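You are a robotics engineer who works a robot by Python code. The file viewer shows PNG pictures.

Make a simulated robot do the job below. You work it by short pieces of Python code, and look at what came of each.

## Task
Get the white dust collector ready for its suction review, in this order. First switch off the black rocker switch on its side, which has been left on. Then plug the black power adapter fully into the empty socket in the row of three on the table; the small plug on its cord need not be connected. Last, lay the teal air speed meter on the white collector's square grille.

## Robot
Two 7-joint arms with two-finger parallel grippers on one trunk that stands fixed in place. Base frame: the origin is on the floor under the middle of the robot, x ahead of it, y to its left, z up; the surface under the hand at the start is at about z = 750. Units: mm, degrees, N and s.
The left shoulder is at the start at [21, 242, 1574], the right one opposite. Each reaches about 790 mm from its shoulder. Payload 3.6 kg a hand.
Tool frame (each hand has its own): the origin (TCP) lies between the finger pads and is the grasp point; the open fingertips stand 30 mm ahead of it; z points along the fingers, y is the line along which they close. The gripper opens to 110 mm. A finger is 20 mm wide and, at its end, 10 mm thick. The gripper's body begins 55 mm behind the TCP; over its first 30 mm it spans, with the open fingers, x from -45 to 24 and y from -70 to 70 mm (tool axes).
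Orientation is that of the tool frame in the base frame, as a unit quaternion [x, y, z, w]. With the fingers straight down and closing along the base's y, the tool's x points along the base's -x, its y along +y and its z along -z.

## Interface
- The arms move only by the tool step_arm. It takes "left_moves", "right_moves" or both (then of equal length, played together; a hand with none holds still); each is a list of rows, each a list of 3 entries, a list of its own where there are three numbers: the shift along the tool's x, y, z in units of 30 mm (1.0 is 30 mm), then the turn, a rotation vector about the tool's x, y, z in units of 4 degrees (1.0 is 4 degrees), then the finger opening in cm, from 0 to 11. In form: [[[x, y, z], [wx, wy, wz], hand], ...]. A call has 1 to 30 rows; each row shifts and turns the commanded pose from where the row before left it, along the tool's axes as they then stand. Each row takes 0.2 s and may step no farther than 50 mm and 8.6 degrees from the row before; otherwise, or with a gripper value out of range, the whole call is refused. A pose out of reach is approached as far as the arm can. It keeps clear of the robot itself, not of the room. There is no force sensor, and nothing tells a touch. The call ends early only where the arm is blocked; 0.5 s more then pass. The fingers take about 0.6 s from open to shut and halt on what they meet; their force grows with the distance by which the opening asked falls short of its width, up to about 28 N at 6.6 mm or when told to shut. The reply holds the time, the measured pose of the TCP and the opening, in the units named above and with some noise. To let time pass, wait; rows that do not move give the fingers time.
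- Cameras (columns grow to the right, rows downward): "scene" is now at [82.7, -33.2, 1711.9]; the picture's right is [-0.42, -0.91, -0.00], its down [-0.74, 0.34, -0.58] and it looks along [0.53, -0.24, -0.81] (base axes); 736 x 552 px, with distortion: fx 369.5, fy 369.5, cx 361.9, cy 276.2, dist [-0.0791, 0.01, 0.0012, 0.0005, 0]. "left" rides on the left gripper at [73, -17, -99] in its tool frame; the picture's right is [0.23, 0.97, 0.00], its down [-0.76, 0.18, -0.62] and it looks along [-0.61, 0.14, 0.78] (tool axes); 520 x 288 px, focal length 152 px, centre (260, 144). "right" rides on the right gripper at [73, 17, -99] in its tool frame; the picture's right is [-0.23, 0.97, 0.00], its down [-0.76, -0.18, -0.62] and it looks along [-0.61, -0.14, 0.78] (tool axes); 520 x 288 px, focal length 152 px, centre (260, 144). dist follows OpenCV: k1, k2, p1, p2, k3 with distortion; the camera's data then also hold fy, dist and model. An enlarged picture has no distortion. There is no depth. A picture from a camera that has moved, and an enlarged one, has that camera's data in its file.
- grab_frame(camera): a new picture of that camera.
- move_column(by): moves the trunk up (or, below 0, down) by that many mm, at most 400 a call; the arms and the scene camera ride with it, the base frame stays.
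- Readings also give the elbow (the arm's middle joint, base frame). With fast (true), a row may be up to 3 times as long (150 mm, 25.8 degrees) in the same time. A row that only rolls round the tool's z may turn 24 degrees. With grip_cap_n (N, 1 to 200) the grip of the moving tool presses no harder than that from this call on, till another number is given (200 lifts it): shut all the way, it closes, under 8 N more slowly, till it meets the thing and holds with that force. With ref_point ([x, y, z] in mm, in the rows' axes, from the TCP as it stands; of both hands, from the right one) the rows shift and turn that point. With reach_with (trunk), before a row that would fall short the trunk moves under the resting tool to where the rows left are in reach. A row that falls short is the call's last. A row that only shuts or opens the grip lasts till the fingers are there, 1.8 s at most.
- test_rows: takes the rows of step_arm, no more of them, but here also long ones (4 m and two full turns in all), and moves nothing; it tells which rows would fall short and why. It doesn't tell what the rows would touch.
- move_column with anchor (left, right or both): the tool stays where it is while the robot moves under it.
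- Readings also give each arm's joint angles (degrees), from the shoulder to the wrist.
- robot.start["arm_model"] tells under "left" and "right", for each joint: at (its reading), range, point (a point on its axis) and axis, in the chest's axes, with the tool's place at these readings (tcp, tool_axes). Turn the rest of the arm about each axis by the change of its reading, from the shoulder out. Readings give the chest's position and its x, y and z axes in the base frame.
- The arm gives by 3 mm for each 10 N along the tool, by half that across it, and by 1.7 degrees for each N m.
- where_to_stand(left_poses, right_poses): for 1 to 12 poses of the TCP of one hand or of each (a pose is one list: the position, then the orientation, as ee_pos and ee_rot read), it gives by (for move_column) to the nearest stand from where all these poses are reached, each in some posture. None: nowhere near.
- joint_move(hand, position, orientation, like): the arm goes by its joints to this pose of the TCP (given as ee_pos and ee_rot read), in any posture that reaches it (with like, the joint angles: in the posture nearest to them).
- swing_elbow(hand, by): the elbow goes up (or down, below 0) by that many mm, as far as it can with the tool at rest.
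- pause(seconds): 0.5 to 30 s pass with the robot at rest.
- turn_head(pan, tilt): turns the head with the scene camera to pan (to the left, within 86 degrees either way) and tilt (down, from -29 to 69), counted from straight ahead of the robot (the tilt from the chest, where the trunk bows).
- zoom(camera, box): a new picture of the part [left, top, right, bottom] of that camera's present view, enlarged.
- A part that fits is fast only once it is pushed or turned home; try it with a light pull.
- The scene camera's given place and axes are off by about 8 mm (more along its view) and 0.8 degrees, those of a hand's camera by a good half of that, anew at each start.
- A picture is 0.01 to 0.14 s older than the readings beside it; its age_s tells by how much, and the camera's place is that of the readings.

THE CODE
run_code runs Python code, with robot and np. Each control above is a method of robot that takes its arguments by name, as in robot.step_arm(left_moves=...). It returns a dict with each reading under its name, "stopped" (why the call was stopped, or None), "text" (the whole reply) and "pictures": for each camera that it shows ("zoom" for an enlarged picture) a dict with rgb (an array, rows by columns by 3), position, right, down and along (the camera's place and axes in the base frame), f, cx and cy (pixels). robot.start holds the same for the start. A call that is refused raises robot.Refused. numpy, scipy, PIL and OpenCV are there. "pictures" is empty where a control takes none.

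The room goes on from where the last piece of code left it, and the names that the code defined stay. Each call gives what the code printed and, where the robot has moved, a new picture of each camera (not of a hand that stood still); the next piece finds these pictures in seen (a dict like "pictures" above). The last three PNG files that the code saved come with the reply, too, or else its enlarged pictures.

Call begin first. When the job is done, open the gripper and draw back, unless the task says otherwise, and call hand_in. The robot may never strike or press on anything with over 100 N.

Request:
begin()

```text
The code runs in /workdir/runs/start0.
t: 0.0
left_ee_pos: [348.4, -22.5, 1101.0]
left_ee_rot: [0.0, 1.0, 0.0, 0.0]
left_finger_gap: 110.1
left_joint angles: [19.7, -7.0, -45.5, 77.0, 48.9, -117.8, 85.7]
left_elbow: [144.8, 183.9, 1292.3]
right_ee_pos: [265.5, -313.3, 1039.9]
right_ee_rot: [-0.001, 1.0, -0.001, 0.0]
right_finger_gap: 109.8
right_joint angles: [9.6, 52.8, -54.5, 100.7, 62.3, -76.7, 65.8]
right_elbow: [71.7, -476.0, 1372.1]
trunk travel left (down, up): [-687.0, 76.0]
chest position: [0.1, 0.1, 1573.2]
chest axes: [[1.0, -0.0002, -0.0017], [0.0002, 1.0, 0.0002], [0.0017, -0.0002, 1.0]]
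head pan, tilt: [-24.6, 54.5]
at 0 s; pictures: scene, right, left
```

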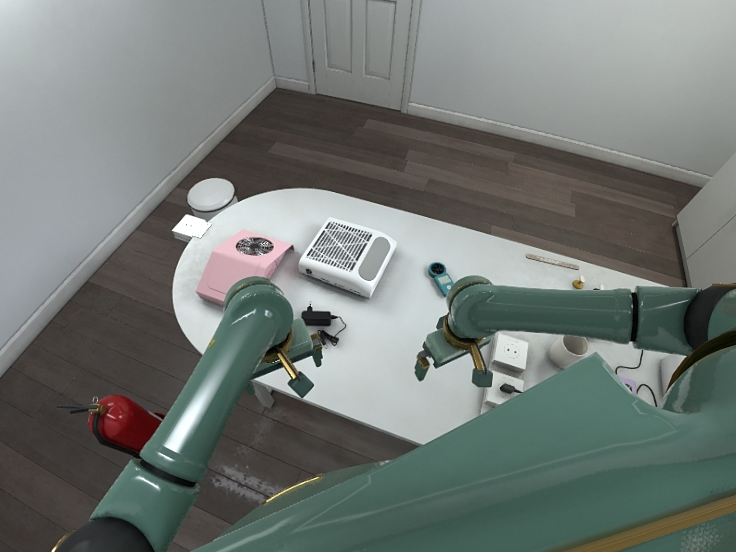

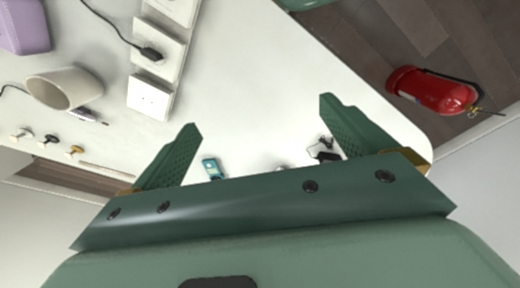

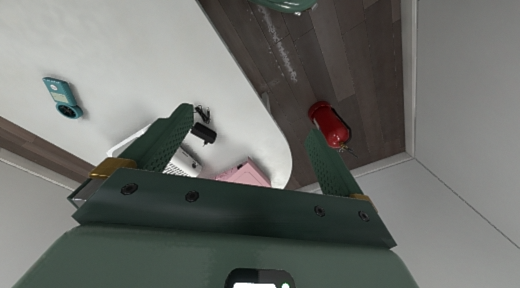

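```python
import numpy as np, cv2
from PIL import Image
print(robot.start.keys())
for k,v in robot.start['pictures'].items():
    print(k,{a:(b if a!='rgb' else b.shape) for a,b in v.items()})
print(robot.start['arm_model'])
z1=robot.zoom(camera='scene',box=[280,200,420,360])
z2=robot.zoom(camera='scene',box=[400,240,600,420])
print(z1['text'])
print({a:(b if a!='rgb' else b.shape) for a,b in z1['pictures']['zoom'].items()})
```

```text
dict_keys(['stopped', 'text', 't', 'left_ee_pos', 'left_ee_rot', 'left_finger_gap', 'left_joint angles', 'left_elbow', 'right_ee_pos', 'right_ee_rot', 'right_finger_gap', 'right_joint angles', 'right_elbow', 'trunk travel left (down, up)', 'chest position', 'chest axes', 'head pan, tilt', 'pictures', 'arm_model'])
scene {'position': array([  82.7,  -33.2, 1711.9]), 'right': array([-4.168e-01, -9.090e-01, -1.000e-04]), 'down': array([-0.7401,  0.3394, -0.5805]), 'along': array([ 0.5277, -0.2419, -0.8142]), 'f': 369.5, 'cx': 361.9, 'cy': 276.2, 'fy': 369.5, 'dist': array([-0.0791,  0.01  ,  0.0012,  0.0005,  0.    ]), 'model': 'radial', 'age_s': 0.064, 'rgb': (552, 736, 3)}
right {'position': array([ 191.4, -296.7, 1137.5]), 'right': array([ 2.272e-01,  9.739e-01, -5.000e-04]), 'down': array([ 0.7623, -0.1776,  0.6224]), 'along': array([ 0.6061, -0.1418, -0.7826]), 'f': 151.9, 'cx': 260.0, 'cy': 144.0, 'age_s': 0.092, 'rgb': (288, 520, 3)}
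left {'position': array([ 273.9,  -39.2, 1200.4]), 'right': array([-2.281e-01,  9.737e-01,  8.000e-04]), 'down': array([0.7625, 0.1782, 0.622 ]), 'along': array([ 0.6055,  0.1425, -0.783 ]), 'f': 151.9, 'cx': 260.0, 'cy': 144.0, 'age_s': 0.074, 'rgb': (288, 520, 3)}
{'left': {'at': [19.75, -6.97, -45.45, 77.01, 48.86, -117.79, 85.73], 'range': [[-66.0, 170.0], [-23.0, 147.0], [-147.0, 147.0], [2.0, 144.0], [-164.0, 164.0], [-164.0, 164.0], [-172.0, 172.0]], 'point': [[19.6, 174.0, 0.2], [19.6, 242.0, 0.2], [51.0, 230.6, -87.2], [142.7, 183.5, -281.9], [211.7, 118.6, -301.3], [346.9, -21.7, -281.6], [347.0, -21.7, -336.6]], 'axis': [[0.0, -1.0, 0.0002], [0.9411, 0.0001, 0.3381], [-0.3356, 0.1215, 0.9341], [-0.6995, -0.6963, -0.1607], [-0.6902, 0.7166, -0.1006], [-0.8645, -0.0648, 0.4985], [-0.0019, -0.0002, 1.0]], 'slides': [False, False, False, False, False, False, False], 'tcp': [347.3, -21.7, -471.6], 'tool_axes': [[-1.0, -0.0001, -0.0019], [-0.0001, 1.0, 0.0002], [0.0019, 0.0002, -1.0]]}, 'right': {'at': [9.64, 52.76, -54.53, 100.72, 62.25, -76.73, 65.79], 'range': [[-66.0, 170.0], [-23.0, 147.0], [-147.0, 147.0], [2.0, 144.0], [-164.0, 164.0], [-164.0, 164.0], [-172.0, 172.0]], 'point': [[19.6, -173.4, 0.3], [19.6, -241.4, 0.3], [29.1, -315.9, -55.5], [71.1, -475.5, -201.6], [137.6, -437.4, -260.5], [265.0, -313.5, -343.0], [265.1, -313.6, -398.0]], 'axis': [[0.0, -1.0, 0.0002], [-0.9858, 0.0, -0.1678], [0.1015, -0.7962, -0.5964], [0.7254, -0.3511, 0.5921], [0.6501, 0.6322, -0.4215], [0.791, -0.3547, -0.4985], [0.0018, -0.0008, -1.0]], 'slides': [False, False, False, False, False, False, False], 'tcp': [265.3, -313.7, -533.0], 'tool_axes': [[-1.0, -0.0011, -0.0018], [-0.0011, 1.0, -0.0008], [0.0018, -0.0008, -1.0]]}}
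3.41 times; it has an f, cx and cy of its own
{'position': array([  82.7,  -33.2, 1711.9]), 'right': array([-4.168e-01, -9.090e-01, -1.000e-04]), 'down': array([-0.7401,  0.3394, -0.5805]), 'along': array([ 0.5277, -0.2419, -0.8142]), 'f': 1261.7, 'cx': 409.2, 'cy': 262.2, 'age_s': 0.064, 'rgb': (550, 736, 3)}
at 0 s; pictures: 002_zoom.png, 003_zoom.png
```

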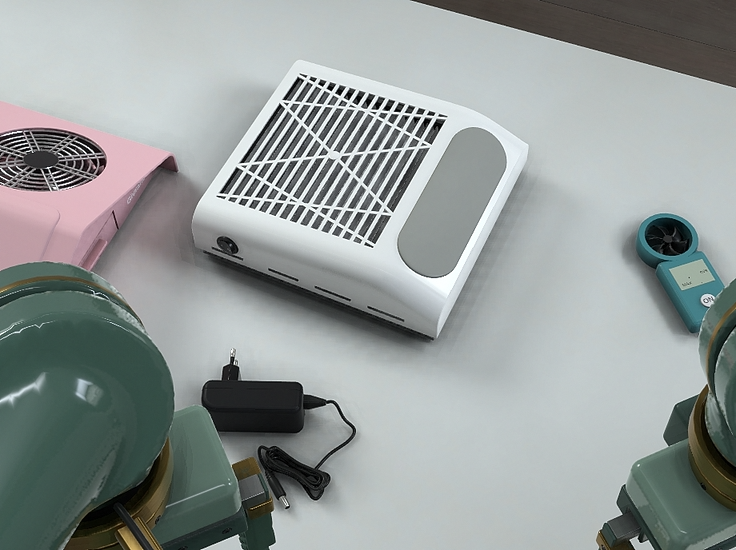

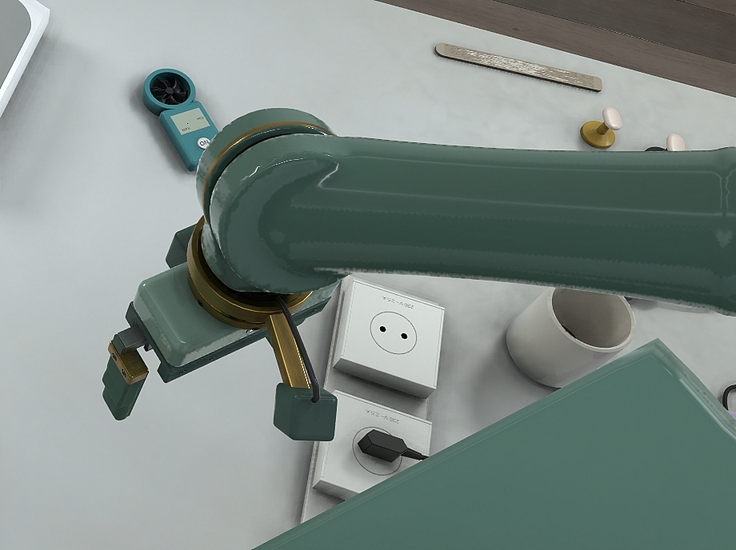

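```python
from scipy.spatial.transform import Rotation as Rot
np.set_printoptions(precision=1,suppress=True)
def ray(p,u,v):
    x=(u-p['cx'])/p['f']; y=(v-p['cy'])/p.get('fy',p['f'])
    if 'dist' in p and p['dist'] is not None:
        K=np.array([[p['f'],0,p['cx']],[0,p.get('fy',p['f']),p['cy']],[0,0,1]])
        x,y=cv2.undistortPoints(np.array([[[u,v]]],float),K,np.array(p['dist'],float))[0,0]
    d=np.array(p['right'])*x+np.array(p['down'])*y+np.array(p['along'])
    return np.array(p['position'],float),d/np.linalg.norm(d)
def onz(p,u,v,z):
    o,d=ray(p,u,v); return o+d*(z-o[2])/d[2]
def proj(p,P):
    q=np.array(P,float)-np.array(p['position']); 
    c=np.array([q@p['right'],q@p['down'],q@p['along']])
    x,y=c[0]/c[2],c[1]/c[2]
    if 'dist' in p and p['dist'] is not None:
        k1,k2,p1,p2,k3=p['dist']; r2=x*x+y*y; rad=1+k1*r2+k2*r2*r2+k3*r2**3
        x,y=x*rad+2*p1*x*y+p2*(r2+2*x*x), y*rad+p1*(r2+2*y*y)+2*p2*x*y
    return np.array([p['cx']+p['f']*x,p['cy']+p.get('fy',p['f'])*y])
def tri(obs):
    A=np.zeros((3,3));b=np.zeros(3);R=[]
    for p,u,v in obs:
        o,d=ray(p,u,v);M=np.eye(3)-np.outer(d,d);A+=M;b+=M@o;R.append((o,M))
    X=np.linalg.solve(A,b)
    return X,np.array([np.linalg.norm(M@(X-o)) for o,M in R])
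Z1=z1['pictures']['zoom'];Z2=z2['pictures']['zoom']
for n,uv,z in [('sw',(227,244),785),('c_nl',(197,247),755),('c_nr',(436,338),755),('top fl',(297,60),820),('top fr',(528,146),810),('grille',(334,155),820),('adapter',(252,405),775),('pin',(233,352),765),('cord',(295,472),755),('meter head',(667,236),770),('meter end',(703,325),765)]:
    print(n,onz(Z1,*uv,z))
for n,uv,z in [('h1',(383,329),790),('h2',(404,335),790),('mug',(592,318),850)]:
    print(n,onz(Z2,*uv,z))
z3=robot.zoom(camera='scene',box=[290,240,350,300])
z4=robot.zoom(camera='scene',box=[285,290,365,350])
z5=robot.zoom(camera='scene',box=[470,320,550,420])
```

```text
sw [ 771.2 -166.1  785. ]
c_nl [ 801.9 -143.6  755. ]
c_nr [ 617.3 -304.6  755. ]
top fl [ 927.9 -299.7  820. ]
top fr [ 742.6 -458.5  810. ]
grille [ 800.3 -285.7  820. ]
adapter [ 610.7 -129.3  775. ]
pin [ 672.9 -133.7  765. ]
cord [ 547.5 -141.6  755. ]
meter head [ 620.4 -543.6  770. ]
meter end [ 525.  -523.6  765. ]
h1 [ 291.3 -566.7  790. ]
h2 [ 278.6 -580.4  790. ]
mug [ 211.1 -701.7  850. ]
at 0 s; pictures: 004_zoom.png, 005_zoom.png, 006_zoom.png
```

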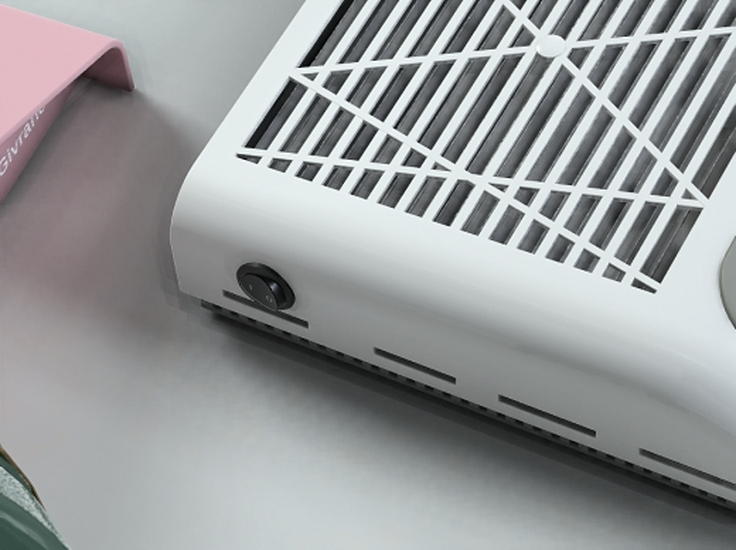

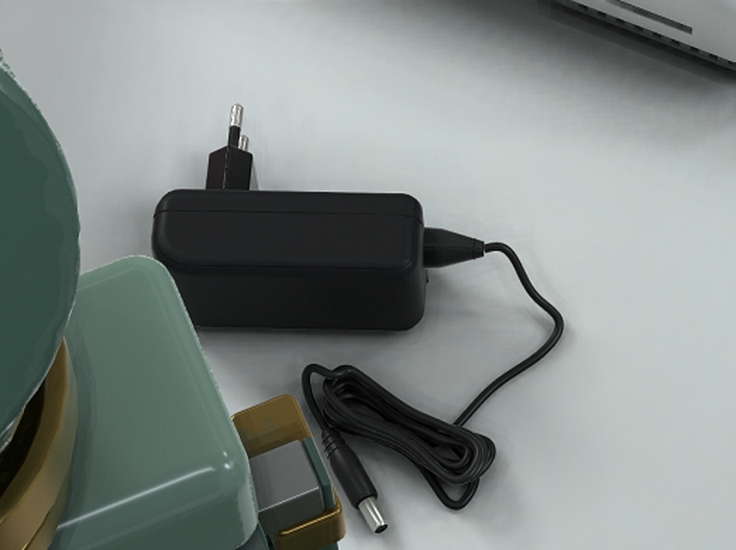

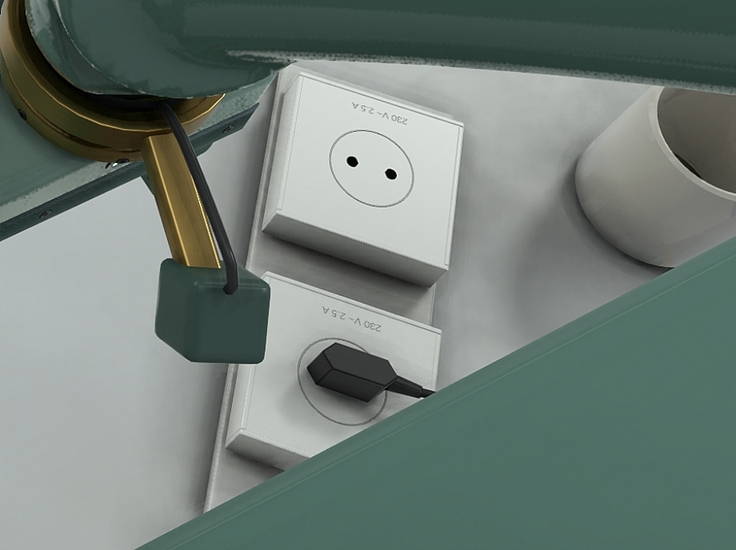

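```python
state={}
def upd(r):
    for k,v in r.items():
        if k not in('pictures','text'): state[k]=v
    return r
upd(robot.start)
def pose(h): return np.array(state[h+'_ee_pos'],float),Rot.from_quat(state[h+'_ee_rot'])
cmd={h:list(pose(h)) for h in('left','right')}
grip={'left':11.0,'right':11.0}
def sync(h): cmd[h]=list(pose(h))
R0=Rot.from_quat([0,1,0,0])
def down(yaw): return Rot.from_euler('z',yaw,degrees=True)*R0
def frame(z,x=None,y=None):
    z=np.array(z,float);z/=np.linalg.norm(z)
    if x is not None:
        x=np.array(x,float);x-=z*(x@z);x/=np.linalg.norm(x);y=np.cross(z,x)
    else:
        y=np.array(y,float);y-=z*(y@z);y/=np.linalg.norm(y);x=np.cross(y,z)
    return Rot.from_matrix(np.column_stack([x,y,z]))
def mkrows(p0,r0,p1,r1,g,step=30.,ang=6.,n=None):
    p1=np.array(p1,float)
    rv=(r0.inv()*r1).as_rotvec()
    if n is None: n=max(1,int(np.ceil(max(np.linalg.norm(p1-p0)/step,np.degrees(np.linalg.norm(rv))/ang))))
    rows=[];r=r0
    for i in range(n):
        d=r.inv().apply((p1-p0)/n)
        rows.append([list(map(float,d/30)),list(map(float,np.degrees(rv)/n/4)),float(g)])
        r=r*Rot.from_rotvec(rv/n)
    return rows
def report(h):
    p,r=pose(h)
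    e=np.degrees((r*cmd[h][1].inv()).as_rotvec())
    print(h,'pos',p,'err',p-cmd[h][0],'rot err',e,'gap',state[h+'_finger_gap'],'j',np.array(state[h+'_joint angles']))
def go(h,p=None,r=None,g=None,step=30.,ang=6.,quiet=False,**kw):
    p0,r0=cmd[h]
    p=p0 if p is None else np.array(p,float); r=r0 if r is None else r
    if g is not None: grip[h]=g
    rows=mkrows(p0,r0,p,r,grip[h],step,ang)
    for i in range(0,len(rows),30):
        res=upd(robot.step_arm(**{h+'_moves':rows[i:i+30]},**kw))
        if res['stopped']:
            print('STOPPED',res['stopped']); print(res['text']); sync(h); return res
    cmd[h]=[p,r]
    if not quiet: report(h)
    return res
def test(h,p,r,p0=None,r0=None):
    rows=mkrows(cmd[h][0],cmd[h][1],p,r,grip[h],60,15)
    t=robot.test_rows(**{h+'_moves':rows}); print(t['text']); return t
def pq(p,r): return list(map(float,p))+list(map(float,r.as_quat()))
def zoom(c,box):
    return robot.zoom(camera=c,box=[float(b) for b in box])['pictures']['zoom']
def grab(c):
    return robot.grab_frame(camera=c)['pictures'][c]
def save(name,img): Image.fromarray(np.asarray(img).astype(np.uint8)).save(name)
ZR0=zoom('right',[100,0,220,130])
ZL0=zoom('left',[150,80,290,190])
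r=go('left',[350,250,1120])
print(r['text'])
```

```text
left pos [ 350.7  249.5 1121.2] err [ 0.7 -0.5  1.2] rot err [-0.1  0.   0. ] gap 110.1 j [   7.8   25.9  -23.4  102.7   69.3 -122.    68.8]
t: 2.5
left_ee_pos: [350.7, 249.5, 1121.2]
left_ee_rot: [0.0, 1.0, -0.001, 0.0]
left_finger_gap: 110.1
left_joint angles: [7.8, 25.9, -23.4, 102.7, 69.3, -122.0, 68.8]
left_elbow: [85.1, 366.8, 1294.6]
right_ee_pos: [265.7, -313.1, 1039.7]
right_ee_rot: [0.0, 1.0, -0.001, 0.0]
right_finger_gap: 109.8
right_joint angles: [9.7, 52.8, -54.5, 100.7, 62.3, -76.7, 65.7]
right_elbow: [71.7, -476.0, 1372.1]
left joints allow a turn about the tool's z of: [250.0, -130.0]
trunk travel left (down, up): [-687.0, 76.0]
chest position: [0.6, 0.6, 1574.0]
chest axes: [[1.0, 0.0, -0.0017], [0.0, 1.0, -0.0003], [0.0017, 0.0003, 1.0]]
head pan, tilt: [-24.6, 54.5]
at 2 s; pictures: scene, left, 007_zoom.png, 008_zoom.png
```

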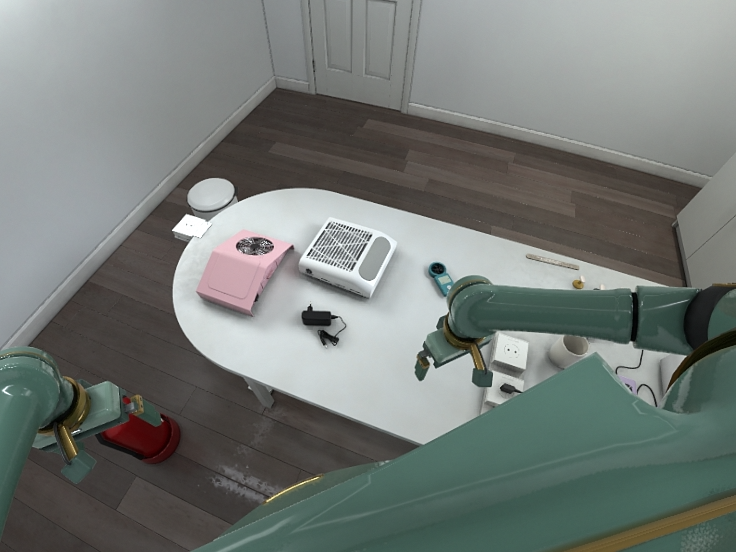

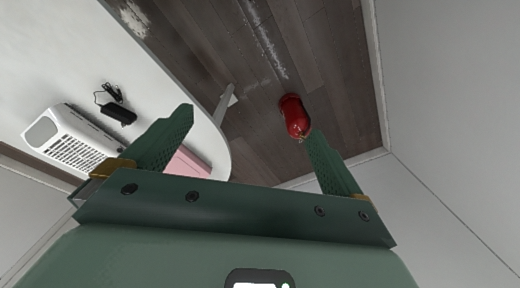

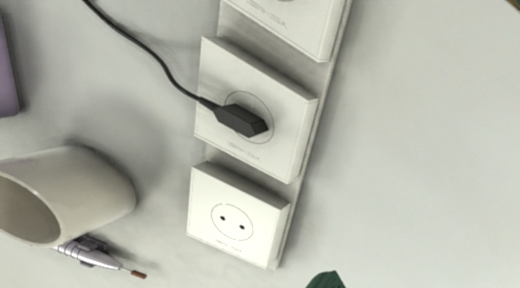

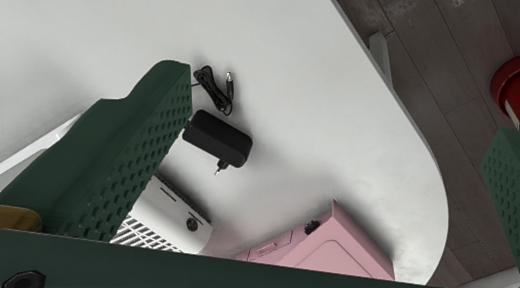

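```python
S0=seen['scene']
ZL1=zoom('left',[50,70,150,160])
Z6=zoom('scene',[190,210,370,360])
Z3=z3['pictures']['zoom'];Z4=z4['pictures']['zoom'];Z5=z5['pictures']['zoom']
print('sw',tri([(Z3,265,287),(ZL0,192,224)]))
print('pin',tri([(Z4,237,105),(ZL0,216,175)]))
print('holes',tri([(Z5,352,162),(ZR0,242,227)]),tri([(Z5,391,174),(ZR0,223,218)]))
for n,uv,z in [('pink near right',(252,316),750),('pink far right',(294,251),750),('pink near left',(197,296),750)]:
    print(n,onz(S0,*uv,z))
n=np.array([0.657,-0.754,0])
for a in(30,45,60):
  for s in (1,-1):
    R=frame(n*np.cos(np.radians(a))+[0,0,-np.sin(np.radians(a))],x=[0,0,s])
    P=np.array([771,-166,785])-R.apply([0,0,30])
    print(a,s,'L',robot.where_to_stand(left_poses=[pq(P,R)])['text'],'| R',robot.where_to_stand(right_poses=[pq(P,R)])['text'])
```

```text
sw (array([ 748.2, -174.4,  802.9]), array([13.5, 13.5]))
pin (array([ 640.3, -140.4,  809.1]), array([12.5, 12.5]))
holes (array([ 266.9, -523.3,  863.6]), array([7.4, 7.4])) (array([ 256. , -537. ,  860.7]), array([6.5, 6.5]))
pink near right [710.2  41.2 750. ]
pink far right [ 896.4 -153.8  750. ]
pink near left [852.1 182.2 750. ]
30 1 L by: -600.0 | R by: -600.0
30 -1 L by: -600.0 | R by: -600.0
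45 1 L by: None | R by: -600.0
45 -1 L by: None | R by: -600.0
60 1 L by: None | R by: -600.0
60 -1 L by: None | R by: -600.0
at 2 s; pictures: scene, 011_zoom.png, 012_zoom.png
```

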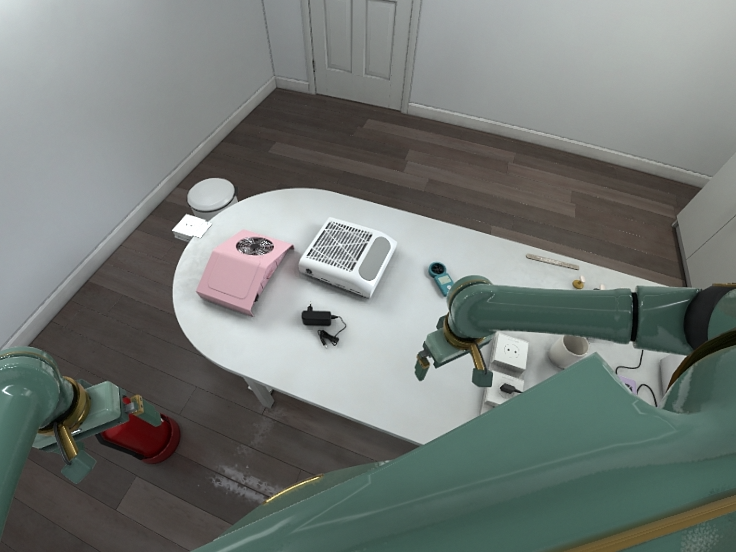

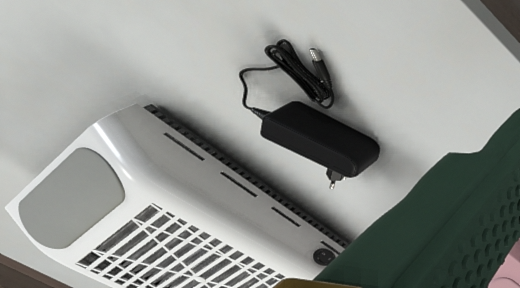

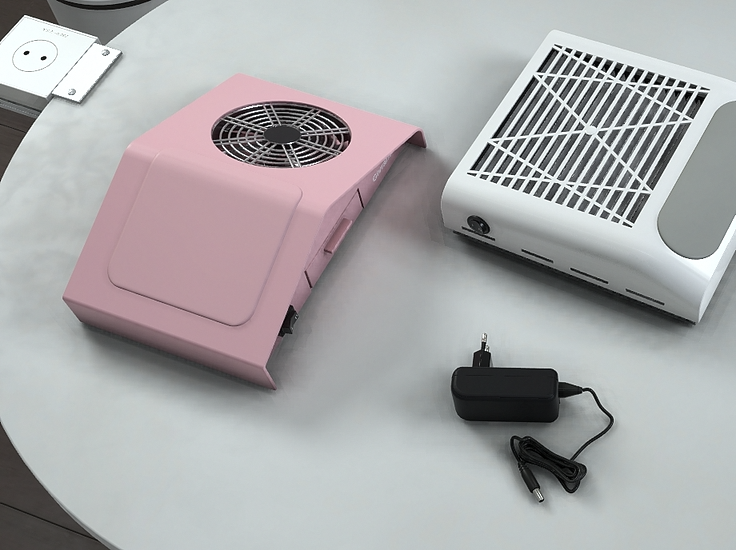

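```python
ZL1=ZL1
r=upd(robot.move_column(by=-200,anchor='both'))
print(r['text'])
r=upd(robot.turn_head(pan=-55,tilt=55))
```

```text
t: 6.0
left_ee_pos: [349.8, 249.5, 1121.3]
left_ee_rot: [0.0, 1.0, 0.001, 0.0]
left_finger_gap: 110.1
left_joint angles: [38.4, 48.2, -38.8, 126.2, 126.3, -148.5, 118.1]
left_elbow: [182.9, 461.8, 1211.4]
right_ee_pos: [265.9, -314.0, 1040.8]
right_ee_rot: [0.0, 1.0, -0.001, 0.0]
right_finger_gap: 109.8
right_joint angles: [21.6, 73.9, -47.3, 135.1, 90.9, -99.8, 86.8]
right_elbow: [85.5, -535.4, 1281.4]
trunk travel left (down, up): [-487.0, 276.0]
chest position: [12.2, -0.4, 1375.1]
chest axes: [[0.9995, 0.0, -0.0318], [0.0, 1.0, 0.0], [0.0318, 0.0, 0.9995]]
head pan, tilt: [-24.6, 54.5]
at 7 s; pictures: scene
```

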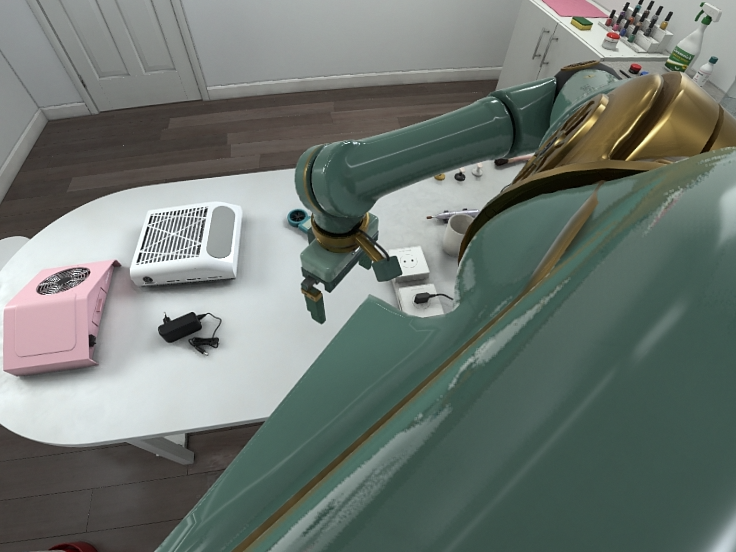

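```python
views=[]
def snap(h,boxes=None):
    p=grab(h); 
    rec={'h':h,'full':p,'pose':pose(h),'z':[]}
    for b in (boxes or []): rec['z'].append(zoom(h,b))
    views.append(rec); return rec
def zat(c,P,w=87,p=None):
    p=p or grab(c)
    u,v=proj(p,P); H,W=p['rgb'].shape[:2]; hh=w*H/W
    u=np.clip(u,w/2,W-w/2);v=np.clip(v,hh/2,H-hh/2)
    return zoom(c,[u-w/2,v-hh/2,u+w/2,v+hh/2])
S1=seen['scene']
sync('left');sync('right'); cmd['left'][1]=R0;cmd['right'][1]=R0
r=go('right',[260,-500,1020],down(-45))
print(r['text'])
```

```text
right pos [ 259.4 -499.4 1020.3] err [-0.6  0.6  0.3] rot err [ 0.  -0.3  0.2] gap 109.8 j [ 11.7  98.  -50.3 112.8  96.2 -58.2  82.4]
t: 9.6
left_ee_pos: [350.4, 248.3, 1120.9]
left_ee_rot: [0.0, 1.0, 0.0, 0.0]
left_finger_gap: 110.1
left_joint angles: [38.2, 48.1, -38.7, 126.2, 126.1, -148.5, 118.0]
left_elbow: [182.0, 462.5, 1207.2]
right_ee_pos: [259.4, -499.4, 1020.3]
right_ee_rot: [0.381, 0.925, 0.001, 0.002]
right_finger_gap: 109.8
right_joint angles: [11.7, 98.0, -50.3, 112.8, 96.2, -58.2, 82.4]
right_elbow: [43.4, -555.9, 1401.0]
right joints allow a turn about the tool's z of: [90.0, -250.0]
trunk travel left (down, up): [-487.0, 276.0]
chest position: [12.0, -0.4, 1375.2]
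chest axes: [[0.9995, 0.0, -0.0317], [0.0, 1.0, 0.0], [0.0317, 0.0, 0.9995]]
head pan, tilt: [-55.0, 54.9]
at 10 s; pictures: scene, right
```

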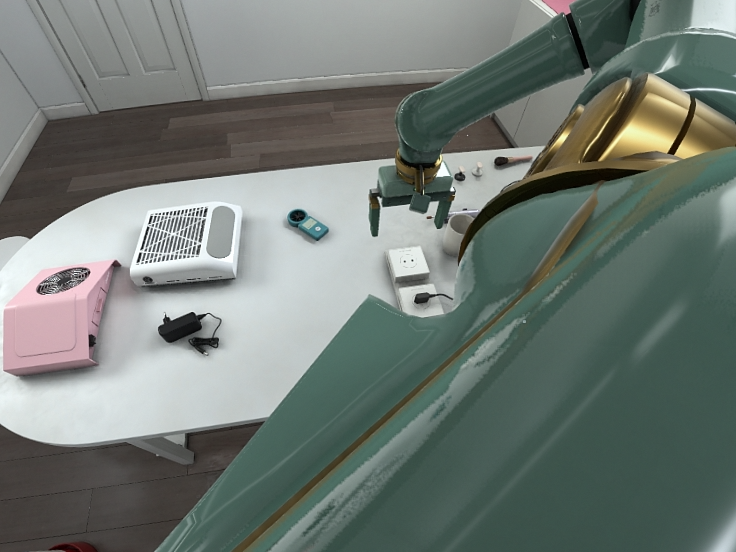

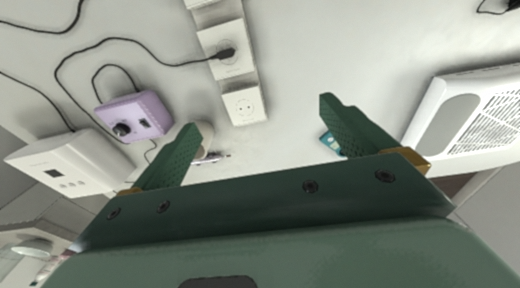

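```python
S2=seen['scene']
A=zoom('right',[201,80,288,128]); Apose=pose('right')
B=zoom('right',[150,0,300,83])
SZ=zoom('scene',[360,220,483,312])
print({a:(b if a!='rgb' else b.shape) for a,b in A.items()})
```

```text
{'position': array([ 218.8, -436.1, 1117.6]), 'right': array([0.8, 0.5, 0. ]), 'down': array([ 0.4, -0.7,  0.6]), 'along': array([ 0.3, -0.5, -0.8]), 'f': 907.7, 'cx': 352.6, 'cy': 383.1, 'age_s': 0.095, 'rgb': (288, 520, 3)}
at 10 s; pictures: 031_zoom.png, 032_zoom.png, 033_zoom.png
```

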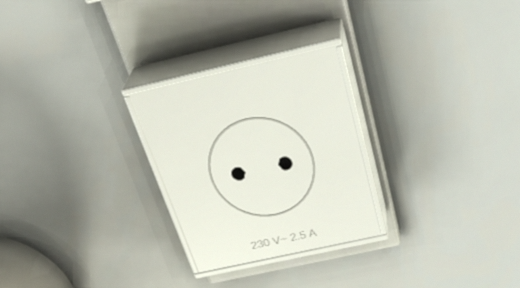

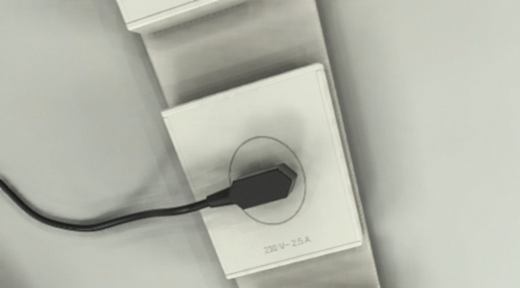

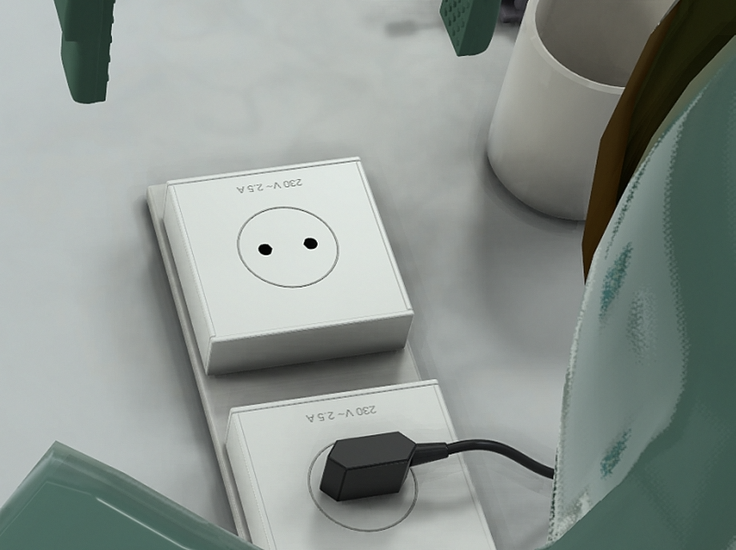

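```python
np.set_printoptions(precision=2,suppress=True)
print(tri([(A,285,163),(ZR0,242,227)]),tri([(A,238,174),(ZR0,223,218)]))
def blobs(p,near,rad=14,thr=None):
    g=cv2.cvtColor(p['rgb'].astype(np.uint8),cv2.COLOR_RGB2GRAY).astype(float)
    out=[]
    m=(g<(thr or 90)).astype(np.uint8)
    n,lab,st,cen=cv2.connectedComponentsWithStats(m)
    c=[(cen[i],st[i,4]) for i in range(1,n) if 30<st[i,4]<3000 and 0.45<st[i,2]/st[i,3]<2.2 and st[i,4]>0.6*st[i,2]*st[i,3]]
    return c
print(blobs(A,None))
H=(tri([(A,285,163),(ZR0,242,227)])[0]+tri([(A,238,174),(ZR0,223,218)])[0])/2
calR=[]
def calview(h,P,store):
    p=grab(h); z=zat(h,P,p=p); r=upd(robot.pause(seconds=0.5))
    store.append({'z':z,'full':p,'pose':pose(h)})
    return z
calR.append({'z':A,'pose':Apose})
def lookpose(P,R,tp):
    # put point P at tool coords tp
    return np.array(P)-R.apply(tp)
ims=[]
for yaw,tx,ty,tp in [(-45,0,0,[20,0,150]),(-90,0,0,[0,0,160]),(0,0,0,[0,0,160]),(-45,0,-25,[-20,0,170]),(-45,20,0,[20,0,170]),(-45,-20,0,[20,0,170])]:
    R=down(yaw)*Rot.from_euler('xy',[tx,ty],degrees=True)
    P=lookpose(H,R,tp); print(P,R.apply([0,0,1])); test('right',P,R)
```

```text
(array([ 275.56, -574.56,  800.97]), array([0.82, 0.82])) (array([ 262.94, -588.64,  799.31]), array([0.83, 0.83]))
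[(array([284.97, 162.78]), np.int32(116)), (array([237.9 , 173.31]), np.int32(117))]
[ 283.39 -595.74  950.14] [ 0.  0. -1.]
every row is in reach
[ 269.25 -581.6   960.14] [ 0.  0. -1.]
every row is in reach
[ 269.25 -581.6   960.14] [ 0.  0. -1.]
every row is in reach
[ 205.63 -517.98  945.76] [ 0.3  -0.3  -0.91]
every row is in reach
[ 324.51 -554.63  959.89] [-0.24 -0.24 -0.94]
every row is in reach
[ 242.28 -636.86  959.89] [ 0.24  0.24 -0.94]
every row is in reach
at 10 s; pictures: scene
```

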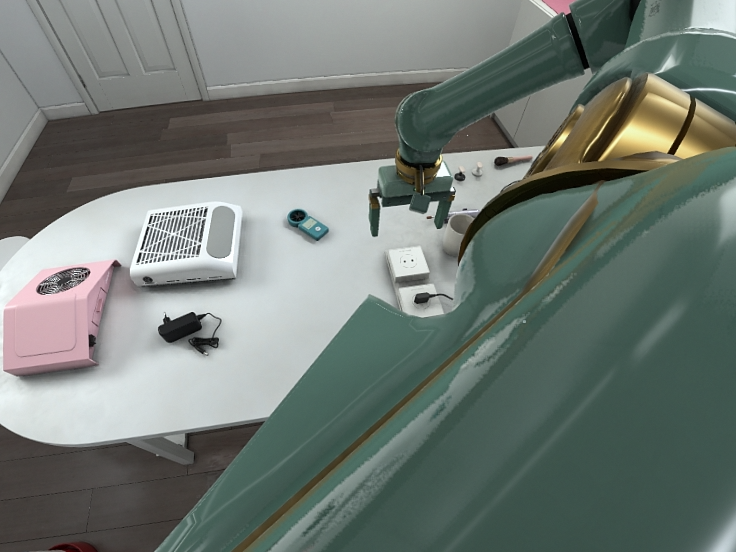

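```python
ims=[]
for yaw,tx,ty,tp in [(-45,0,0,[20,0,150]),(-90,0,0,[0,0,160]),(-45,0,-25,[-20,0,170]),(0,0,0,[0,0,160]),(-45,-20,0,[20,0,175]),(-45,20,0,[20,0,170])]:
    R=down(yaw)*Rot.from_euler('xy',[tx,ty],degrees=True)
    P=lookpose(H,R,tp); r=go('right',P,R)
    if r['stopped']: break
    robot.pause(seconds=0.5)
    z=calview('right',H,calR); ims.append(z['rgb']); print(blobs(z,None))
def tile(ims,c=2):
    ims=[np.asarray(i) for i in ims]
    h=max(i.shape[0] for i in ims);w=max(i.shape[1] for i in ims)
    rws=(len(ims)+c-1)//c
    T=np.zeros((h*rws,w*c,3),np.uint8)
    for k,i in enumerate(ims): T[(k//c)*h:(k//c)*h+i.shape[0],(k%c)*w:(k%c)*w+i.shape[1]]=i
    return T
save('t.png',tile(ims))
```

```text
right pos [ 285.4 -596.6  951.1] err [ 2.01 -0.86  0.96] rot err [-0.04 -0.11  0.08] gap 109.8 j [ 12.8  82.9 -48.9  80.7 104.6 -60.3  56.1]
[(array([289.25, 151.4 ]), np.int32(338)), (array([218.94, 169.35]), np.int32(329))]
right pos [ 268.7 -581.8  959.8] err [-0.55 -0.2  -0.34] rot err [-0.32 -0.   -0.  ] gap 109.8 j [ 10.8  87.7 -50.9  88.4 102.9 -56.  105.4]
[(array([306.49, 100.89]), np.int32(304)), (array([269.66, 161.47]), np.int32(268))]
right pos [ 204.5 -518.5  945.8] err [-1.13 -0.52  0.04] rot err [-0.18 -0.15  0.43] gap 109.8 j [  1.   94.3 -66.  118.5  20.4 -49.2 139.4]
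[(array([279.63, 108.75]), np.int32(166)), (array([218.73, 123.16]), np.int32(167))]
right pos [ 270.4 -582.2  958.9] err [ 1.15 -0.6  -1.24] rot err [-0.11 -0.11  0.34] gap 109.8 j [  1.4  87.1 -40.8  88.2 102.9 -56.9  15. ]
[(array([191.82, 126.45]), np.int32(280)), (array([249.6 , 163.12]), np.int32(257))]
right pos [ 240.7 -639.6  963.7] err [-0.37 -1.53 -0.89] rot err [ 0.14 -0.12 -0.  ] gap 109.8 j [ -5.8  91.  -48.3  69.7 162.3 -46.9  -1.6]
[(array([270.04, 146.53]), np.int32(263)), (array([208.88, 167.55]), np.int32(274))]
right pos [ 324.1 -554.7  959.6] err [-0.41 -0.07 -0.29] rot err [-0.11 -0.11  0.13] gap 109.8 j [  23.9   66.7  -43.4   81.9   90.2 -102.8   88.2]
[(array([312.09, 146.78]), np.int32(287)), (array([249.69, 157.51]), np.int32(260))]
at 28 s; pictures: scene, right, t.png
```

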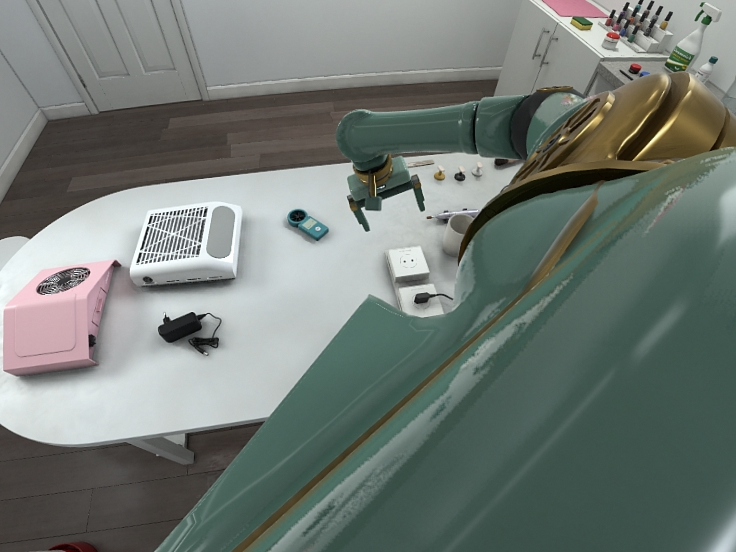

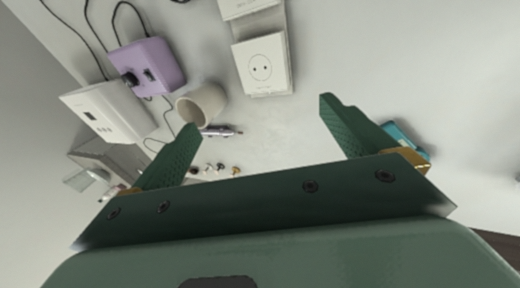

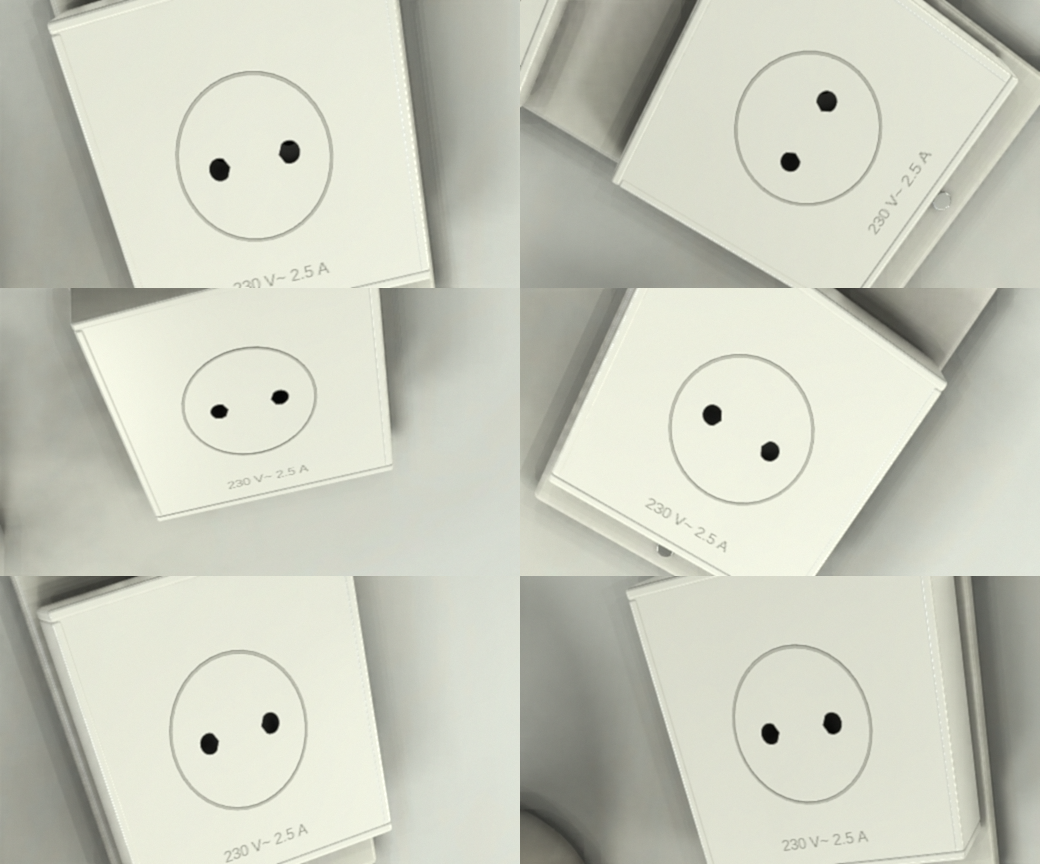

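```python
from scipy.optimize import least_squares
def corr(p,c):
    q=dict(p); M=np.column_stack([p['right'],p['down'],p['along']])
    M2=M@Rot.from_rotvec(np.radians(c[3:6])).as_matrix()
    q['position']=np.array(p['position'])+M@np.array(c[:3]); q['right'],q['down'],q['along']=M2[:,0],M2[:,1],M2[:,2]
    return q
obsR=[]
for v in calR:
    b=blobs(v['z'],None); pts=[x[0] for x in b]
    g=[proj(v['z'],[275.6,-574.6,800]),proj(v['z'],[262.9,-588.6,800])]
    if np.linalg.norm(pts[0]-g[0])+np.linalg.norm(pts[1]-g[1])>np.linalg.norm(pts[1]-g[0])+np.linalg.norm(pts[0]-g[1]): pts=pts[::-1]
    obsR+= [(v['z'],0,pts[0]+0.5),(v['z'],1,pts[1]+0.5)]
obsR+=[(ZR0,0,np.array([242,227.])),(ZR0,1,np.array([223,218.]))]
def bundle(obs,X0,c0=np.zeros(6),sig=0.5,prior=(3,0.35),extra=None):
    X0=np.array(X0,float)
    def res(x):
        c=x[:6];X=x[6:].reshape(-1,3);out=[]
        for p,i,uv in obs:
            q=corr(p,c);d=np.linalg.norm(X[i]-q['position'])
            out+=list((proj(q,X[i])-uv)/p['f']*d/(sig+0.001*d))
        out+=list(c[:3]/prior[0])+list(c[3:]/prior[1])
        if extra: out+=extra(c,X)
        return np.array(out)
    s=least_squares(res,np.r_[c0,X0.ravel()])
    cov=np.linalg.inv(s.jac.T@s.jac)
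    return s.x[:6],s.x[6:].reshape(-1,3),np.sqrt(np.diag(cov)),s.fun
cR,XH,sd,fun=bundle(obsR,[[275.6,-574.6,800],[262.9,-588.6,800]])
print(cR,XH,sd,fun,sep='\n'); d=XH[0]-XH[1];print(np.linalg.norm(d),np.degrees(np.arctan2(d[1],d[0])))
```

```text
[ 3.26  2.64  6.42 -0.18 -0.04  0.17]
[[ 285.29 -584.61  783.22]
 [ 271.7  -598.34  782.95]]
[1.15 1.59 1.46 0.25 0.2  0.16 0.51 0.53 0.99 0.5  0.54 1.  ]
[-0.16 -0.88 -0.16 -0.96  1.26 -1.24  1.27 -1.17 -0.32 -0.17 -0.22 -0.36
  0.51  0.43  0.62  0.25  0.29 -0.26  0.25 -0.27 -0.5   2.2  -0.49  2.27
 -1.11  0.23 -0.95  0.13  0.2  -0.1  -0.26 -0.09  1.09  0.88  2.14 -0.52
 -0.12  0.48]
19.315343723802435 45.30165152955714
at 28 s; pictures: none, as the robot has not moved
```

```python
for uv in [(205,355),(300,398),(420,445)]: print(onz(S0,*uv,750))
r=go('right',[480,-300,1030],down(-20))
r=go('left',[450,330,1080],down(-110))
r=upd(robot.turn_head(pan=-15,tilt=50))
print(r['text'])
```

```text
[642.58 197.18 750.  ]
[418.6   -8.95 750.  ]
[ 186.79 -236.5   750.  ]
right pos [ 479.2 -298.8 1028.1] err [-0.8  1.2 -1.9] rot err [ 0.04  0.23 -0.04] gap 109.8 j [  46.3   40.8  -48.1   86.2   95.8 -116.8   90.6]
left pos [ 447.8  329.1 1079.1] err [-2.2 -0.9 -0.9] rot err [ 0.09  0.07 -0.11] gap 110.1 j [  37.3   42.1  -28.9   97.9  107.2 -140.1  -27.9]
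t: 36.3
left_ee_pos: [447.5, 330.2, 1078.7]
left_ee_rot: [0.819, 0.574, 0.0, -0.001]
left_finger_gap: 110.1
left_joint angles: [37.2, 42.2, -28.8, 97.9, 107.1, -140.0, -28.0]
left_elbow: [191.1, 440.7, 1190.5]
right_ee_pos: [478.2, -299.4, 1029.0]
right_ee_rot: [0.174, 0.985, -0.001, -0.001]
right_finger_gap: 109.8
right_joint angles: [46.4, 41.0, -48.1, 86.6, 96.1, -117.0, 90.9]
right_elbow: [218.6, -428.6, 1208.7]
trunk travel left (down, up): [-487.0, 276.0]
chest position: [12.6, 0.1, 1374.0]
chest axes: [[0.9995, 0.0, -0.0323], [0.0, 1.0, 0.0], [0.0323, 0.0, 0.9995]]
head pan, tilt: [-15.1, 49.9]
at 36 s; pictures: scene, right, left
```

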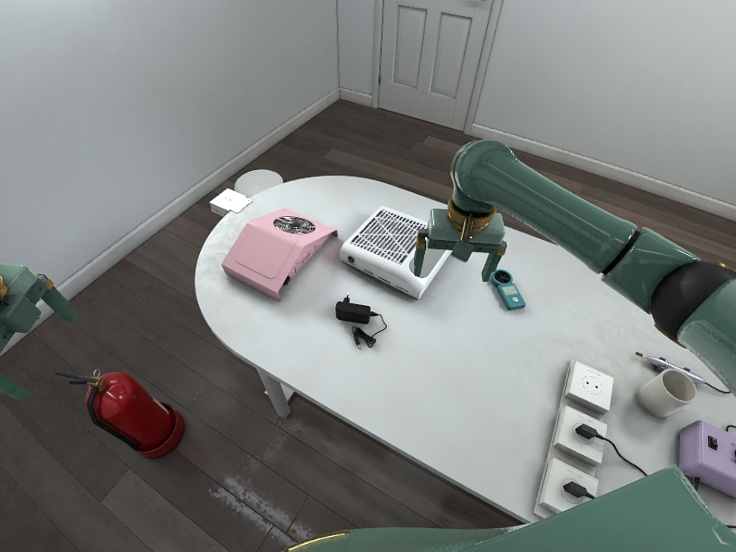

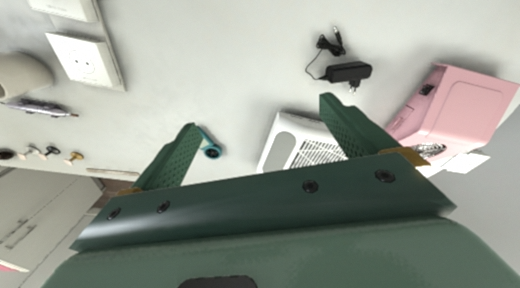

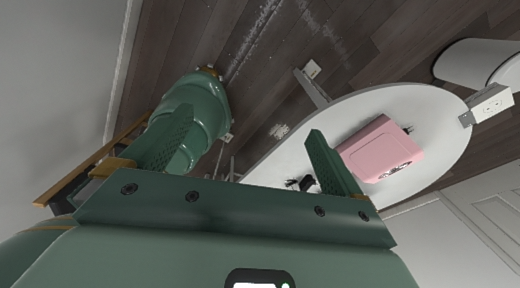

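```python
S3=seen['scene']
r=go('left',[450,380,1080],down(-120)*Rot.from_euler('y',-35,degrees=True))
a=grab('left')
r=upd(robot.move_column(by=-150,anchor='both'))
print(r['text'])
b=grab('left')
save('t.png',tile([a['rgb'],b['rgb']]))
```

```text
left pos [ 449.5  379.4 1079.8] err [-0.5 -0.6 -0.2] rot err [-0.21 -0.05 -0.05] gap 110.1 j [  47.7   45.1  -32.    62.1  141.7 -143.2  -56.7]
t: 40.3
left_ee_pos: [449.4, 379.4, 1080.0]
left_ee_rot: [0.827, 0.476, -0.259, 0.15]
left_finger_gap: 110.1
left_joint angles: [61.4, 56.6, -42.4, 75.4, 162.8, -147.6, -40.5]
left_elbow: [218.0, 489.6, 1184.6]
left hand out of reach, approached as far as the arm can: row 1
right_ee_pos: [479.1, -301.6, 1029.6]
right_ee_rot: [0.174, 0.985, -0.001, -0.001]
right_finger_gap: 109.8
right_joint angles: [60.2, 48.3, -50.3, 98.7, 117.8, -132.4, 108.5]
right_elbow: [244.0, -459.4, 1155.4]
trunk travel left (down, up): [-380.0, 383.0]
chest position: [30.4, -0.1, 1268.4]
chest axes: [[0.9965, 0.0, -0.0836], [0.0, 1.0, 0.0], [0.0836, 0.0, 0.9965]]
head pan, tilt: [-15.1, 49.9]
at 40 s; pictures: scene, left, t.png
```

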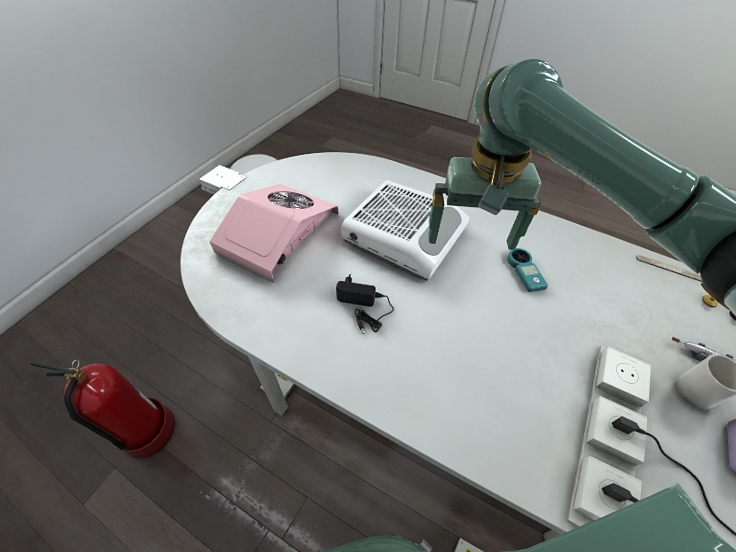

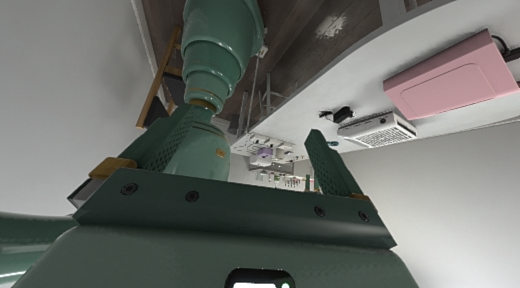

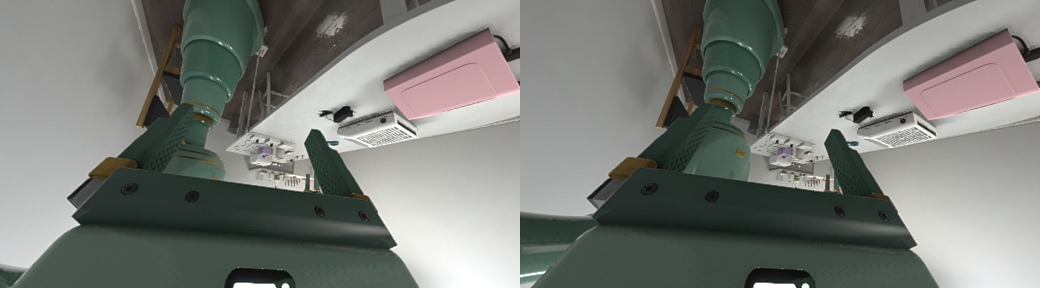

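```python
S4=seen['scene']
SZ4=zoom('scene',[320,175,443,267])
sync('left')
r=go('left',[520,330,1050],frame([0.6,-0.2,-0.77],x=[-1,0.3,-1]))
sync('right')
R=down(-45)
test('right',[660,-100,950],R)
for z in (950,900):
  for p in ([660,-100],[620,-120],[600,-60]):
    print(p,z,robot.where_to_stand(right_poses=[pq(p+[z],R)])['text'])
```

```text
left pos [ 520.4  331.2 1049.7] err [ 0.4  1.2 -0.3] rot err [-0.2   0.05  0.12] gap 110.1 j [ 37.   61.8 -30.6 112.4  79.8 -76.8  40.8]
right hand would fall short: row 5 (row 5: the arm is stretched; short by 41.0 mm and 3.0 degrees; the last pose is in reach with the trunk moved by -100.0 mm; with reach_with the robot looks for a place from which the rows are in reach)
[660, -100] 950 by: -300.0
[620, -120] 950 by: -300.0
[600, -60] 950 by: -300.0
[660, -100] 900 by: -300.0
[620, -120] 900 by: -300.0
[600, -60] 900 by: -300.0
at 44 s; pictures: scene, left, 081_zoom.png
```

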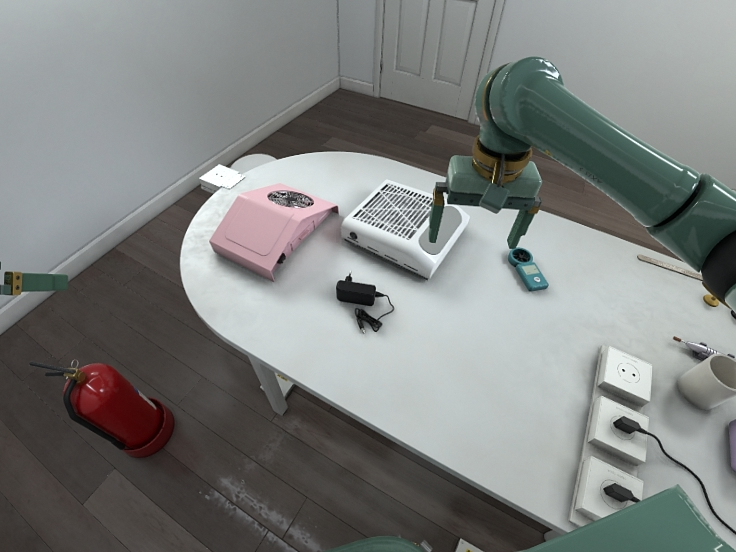

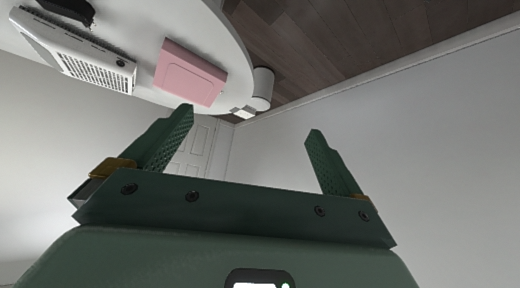

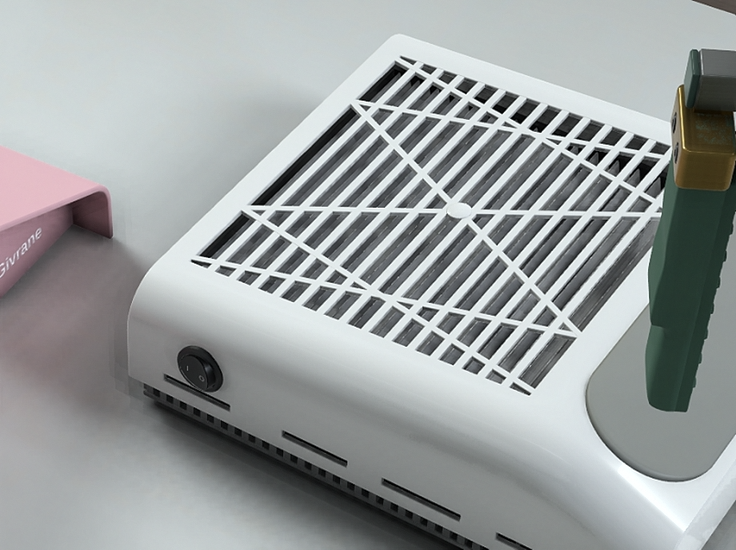

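```python
r=go('right',[580,-220,980],down(-30))
r=upd(robot.move_column(by=-200,anchor='both'))
print(r['text'])
```

```text
right pos [ 579.2 -217.6  981.7] err [-0.8  2.4  1.7] rot err [-0.08  0.14  0.09] gap 109.8 j [  66.8   23.1  -52.8   65.1   98.9 -124.   103.7]
t: 49.2
left_ee_pos: [518.9, 331.4, 1050.0]
left_ee_rot: [0.14, 0.931, -0.06, 0.332]
left_finger_gap: 110.1
left_joint angles: [77.0, 70.3, -26.8, 122.1, 117.6, -109.4, 62.1]
left_elbow: [232.2, 531.3, 1027.8]
right_ee_pos: [579.0, -217.6, 984.5]
right_ee_rot: [0.257, 0.966, 0.001, 0.002]
right_finger_gap: 109.8
right_joint angles: [104.6, 36.4, -66.7, 87.4, 146.8, -146.9, 139.5]
right_elbow: [386.5, -403.9, 1066.6]
trunk travel left (down, up): [-180.0, 583.0]
chest position: [100.2, 0.5, 1067.1]
chest axes: [[0.9612, 0.0, -0.276], [0.0, 1.0, -0.0001], [0.276, 0.0001, 0.9612]]
head pan, tilt: [-15.1, 49.9]
at 49 s; pictures: scene, right
```

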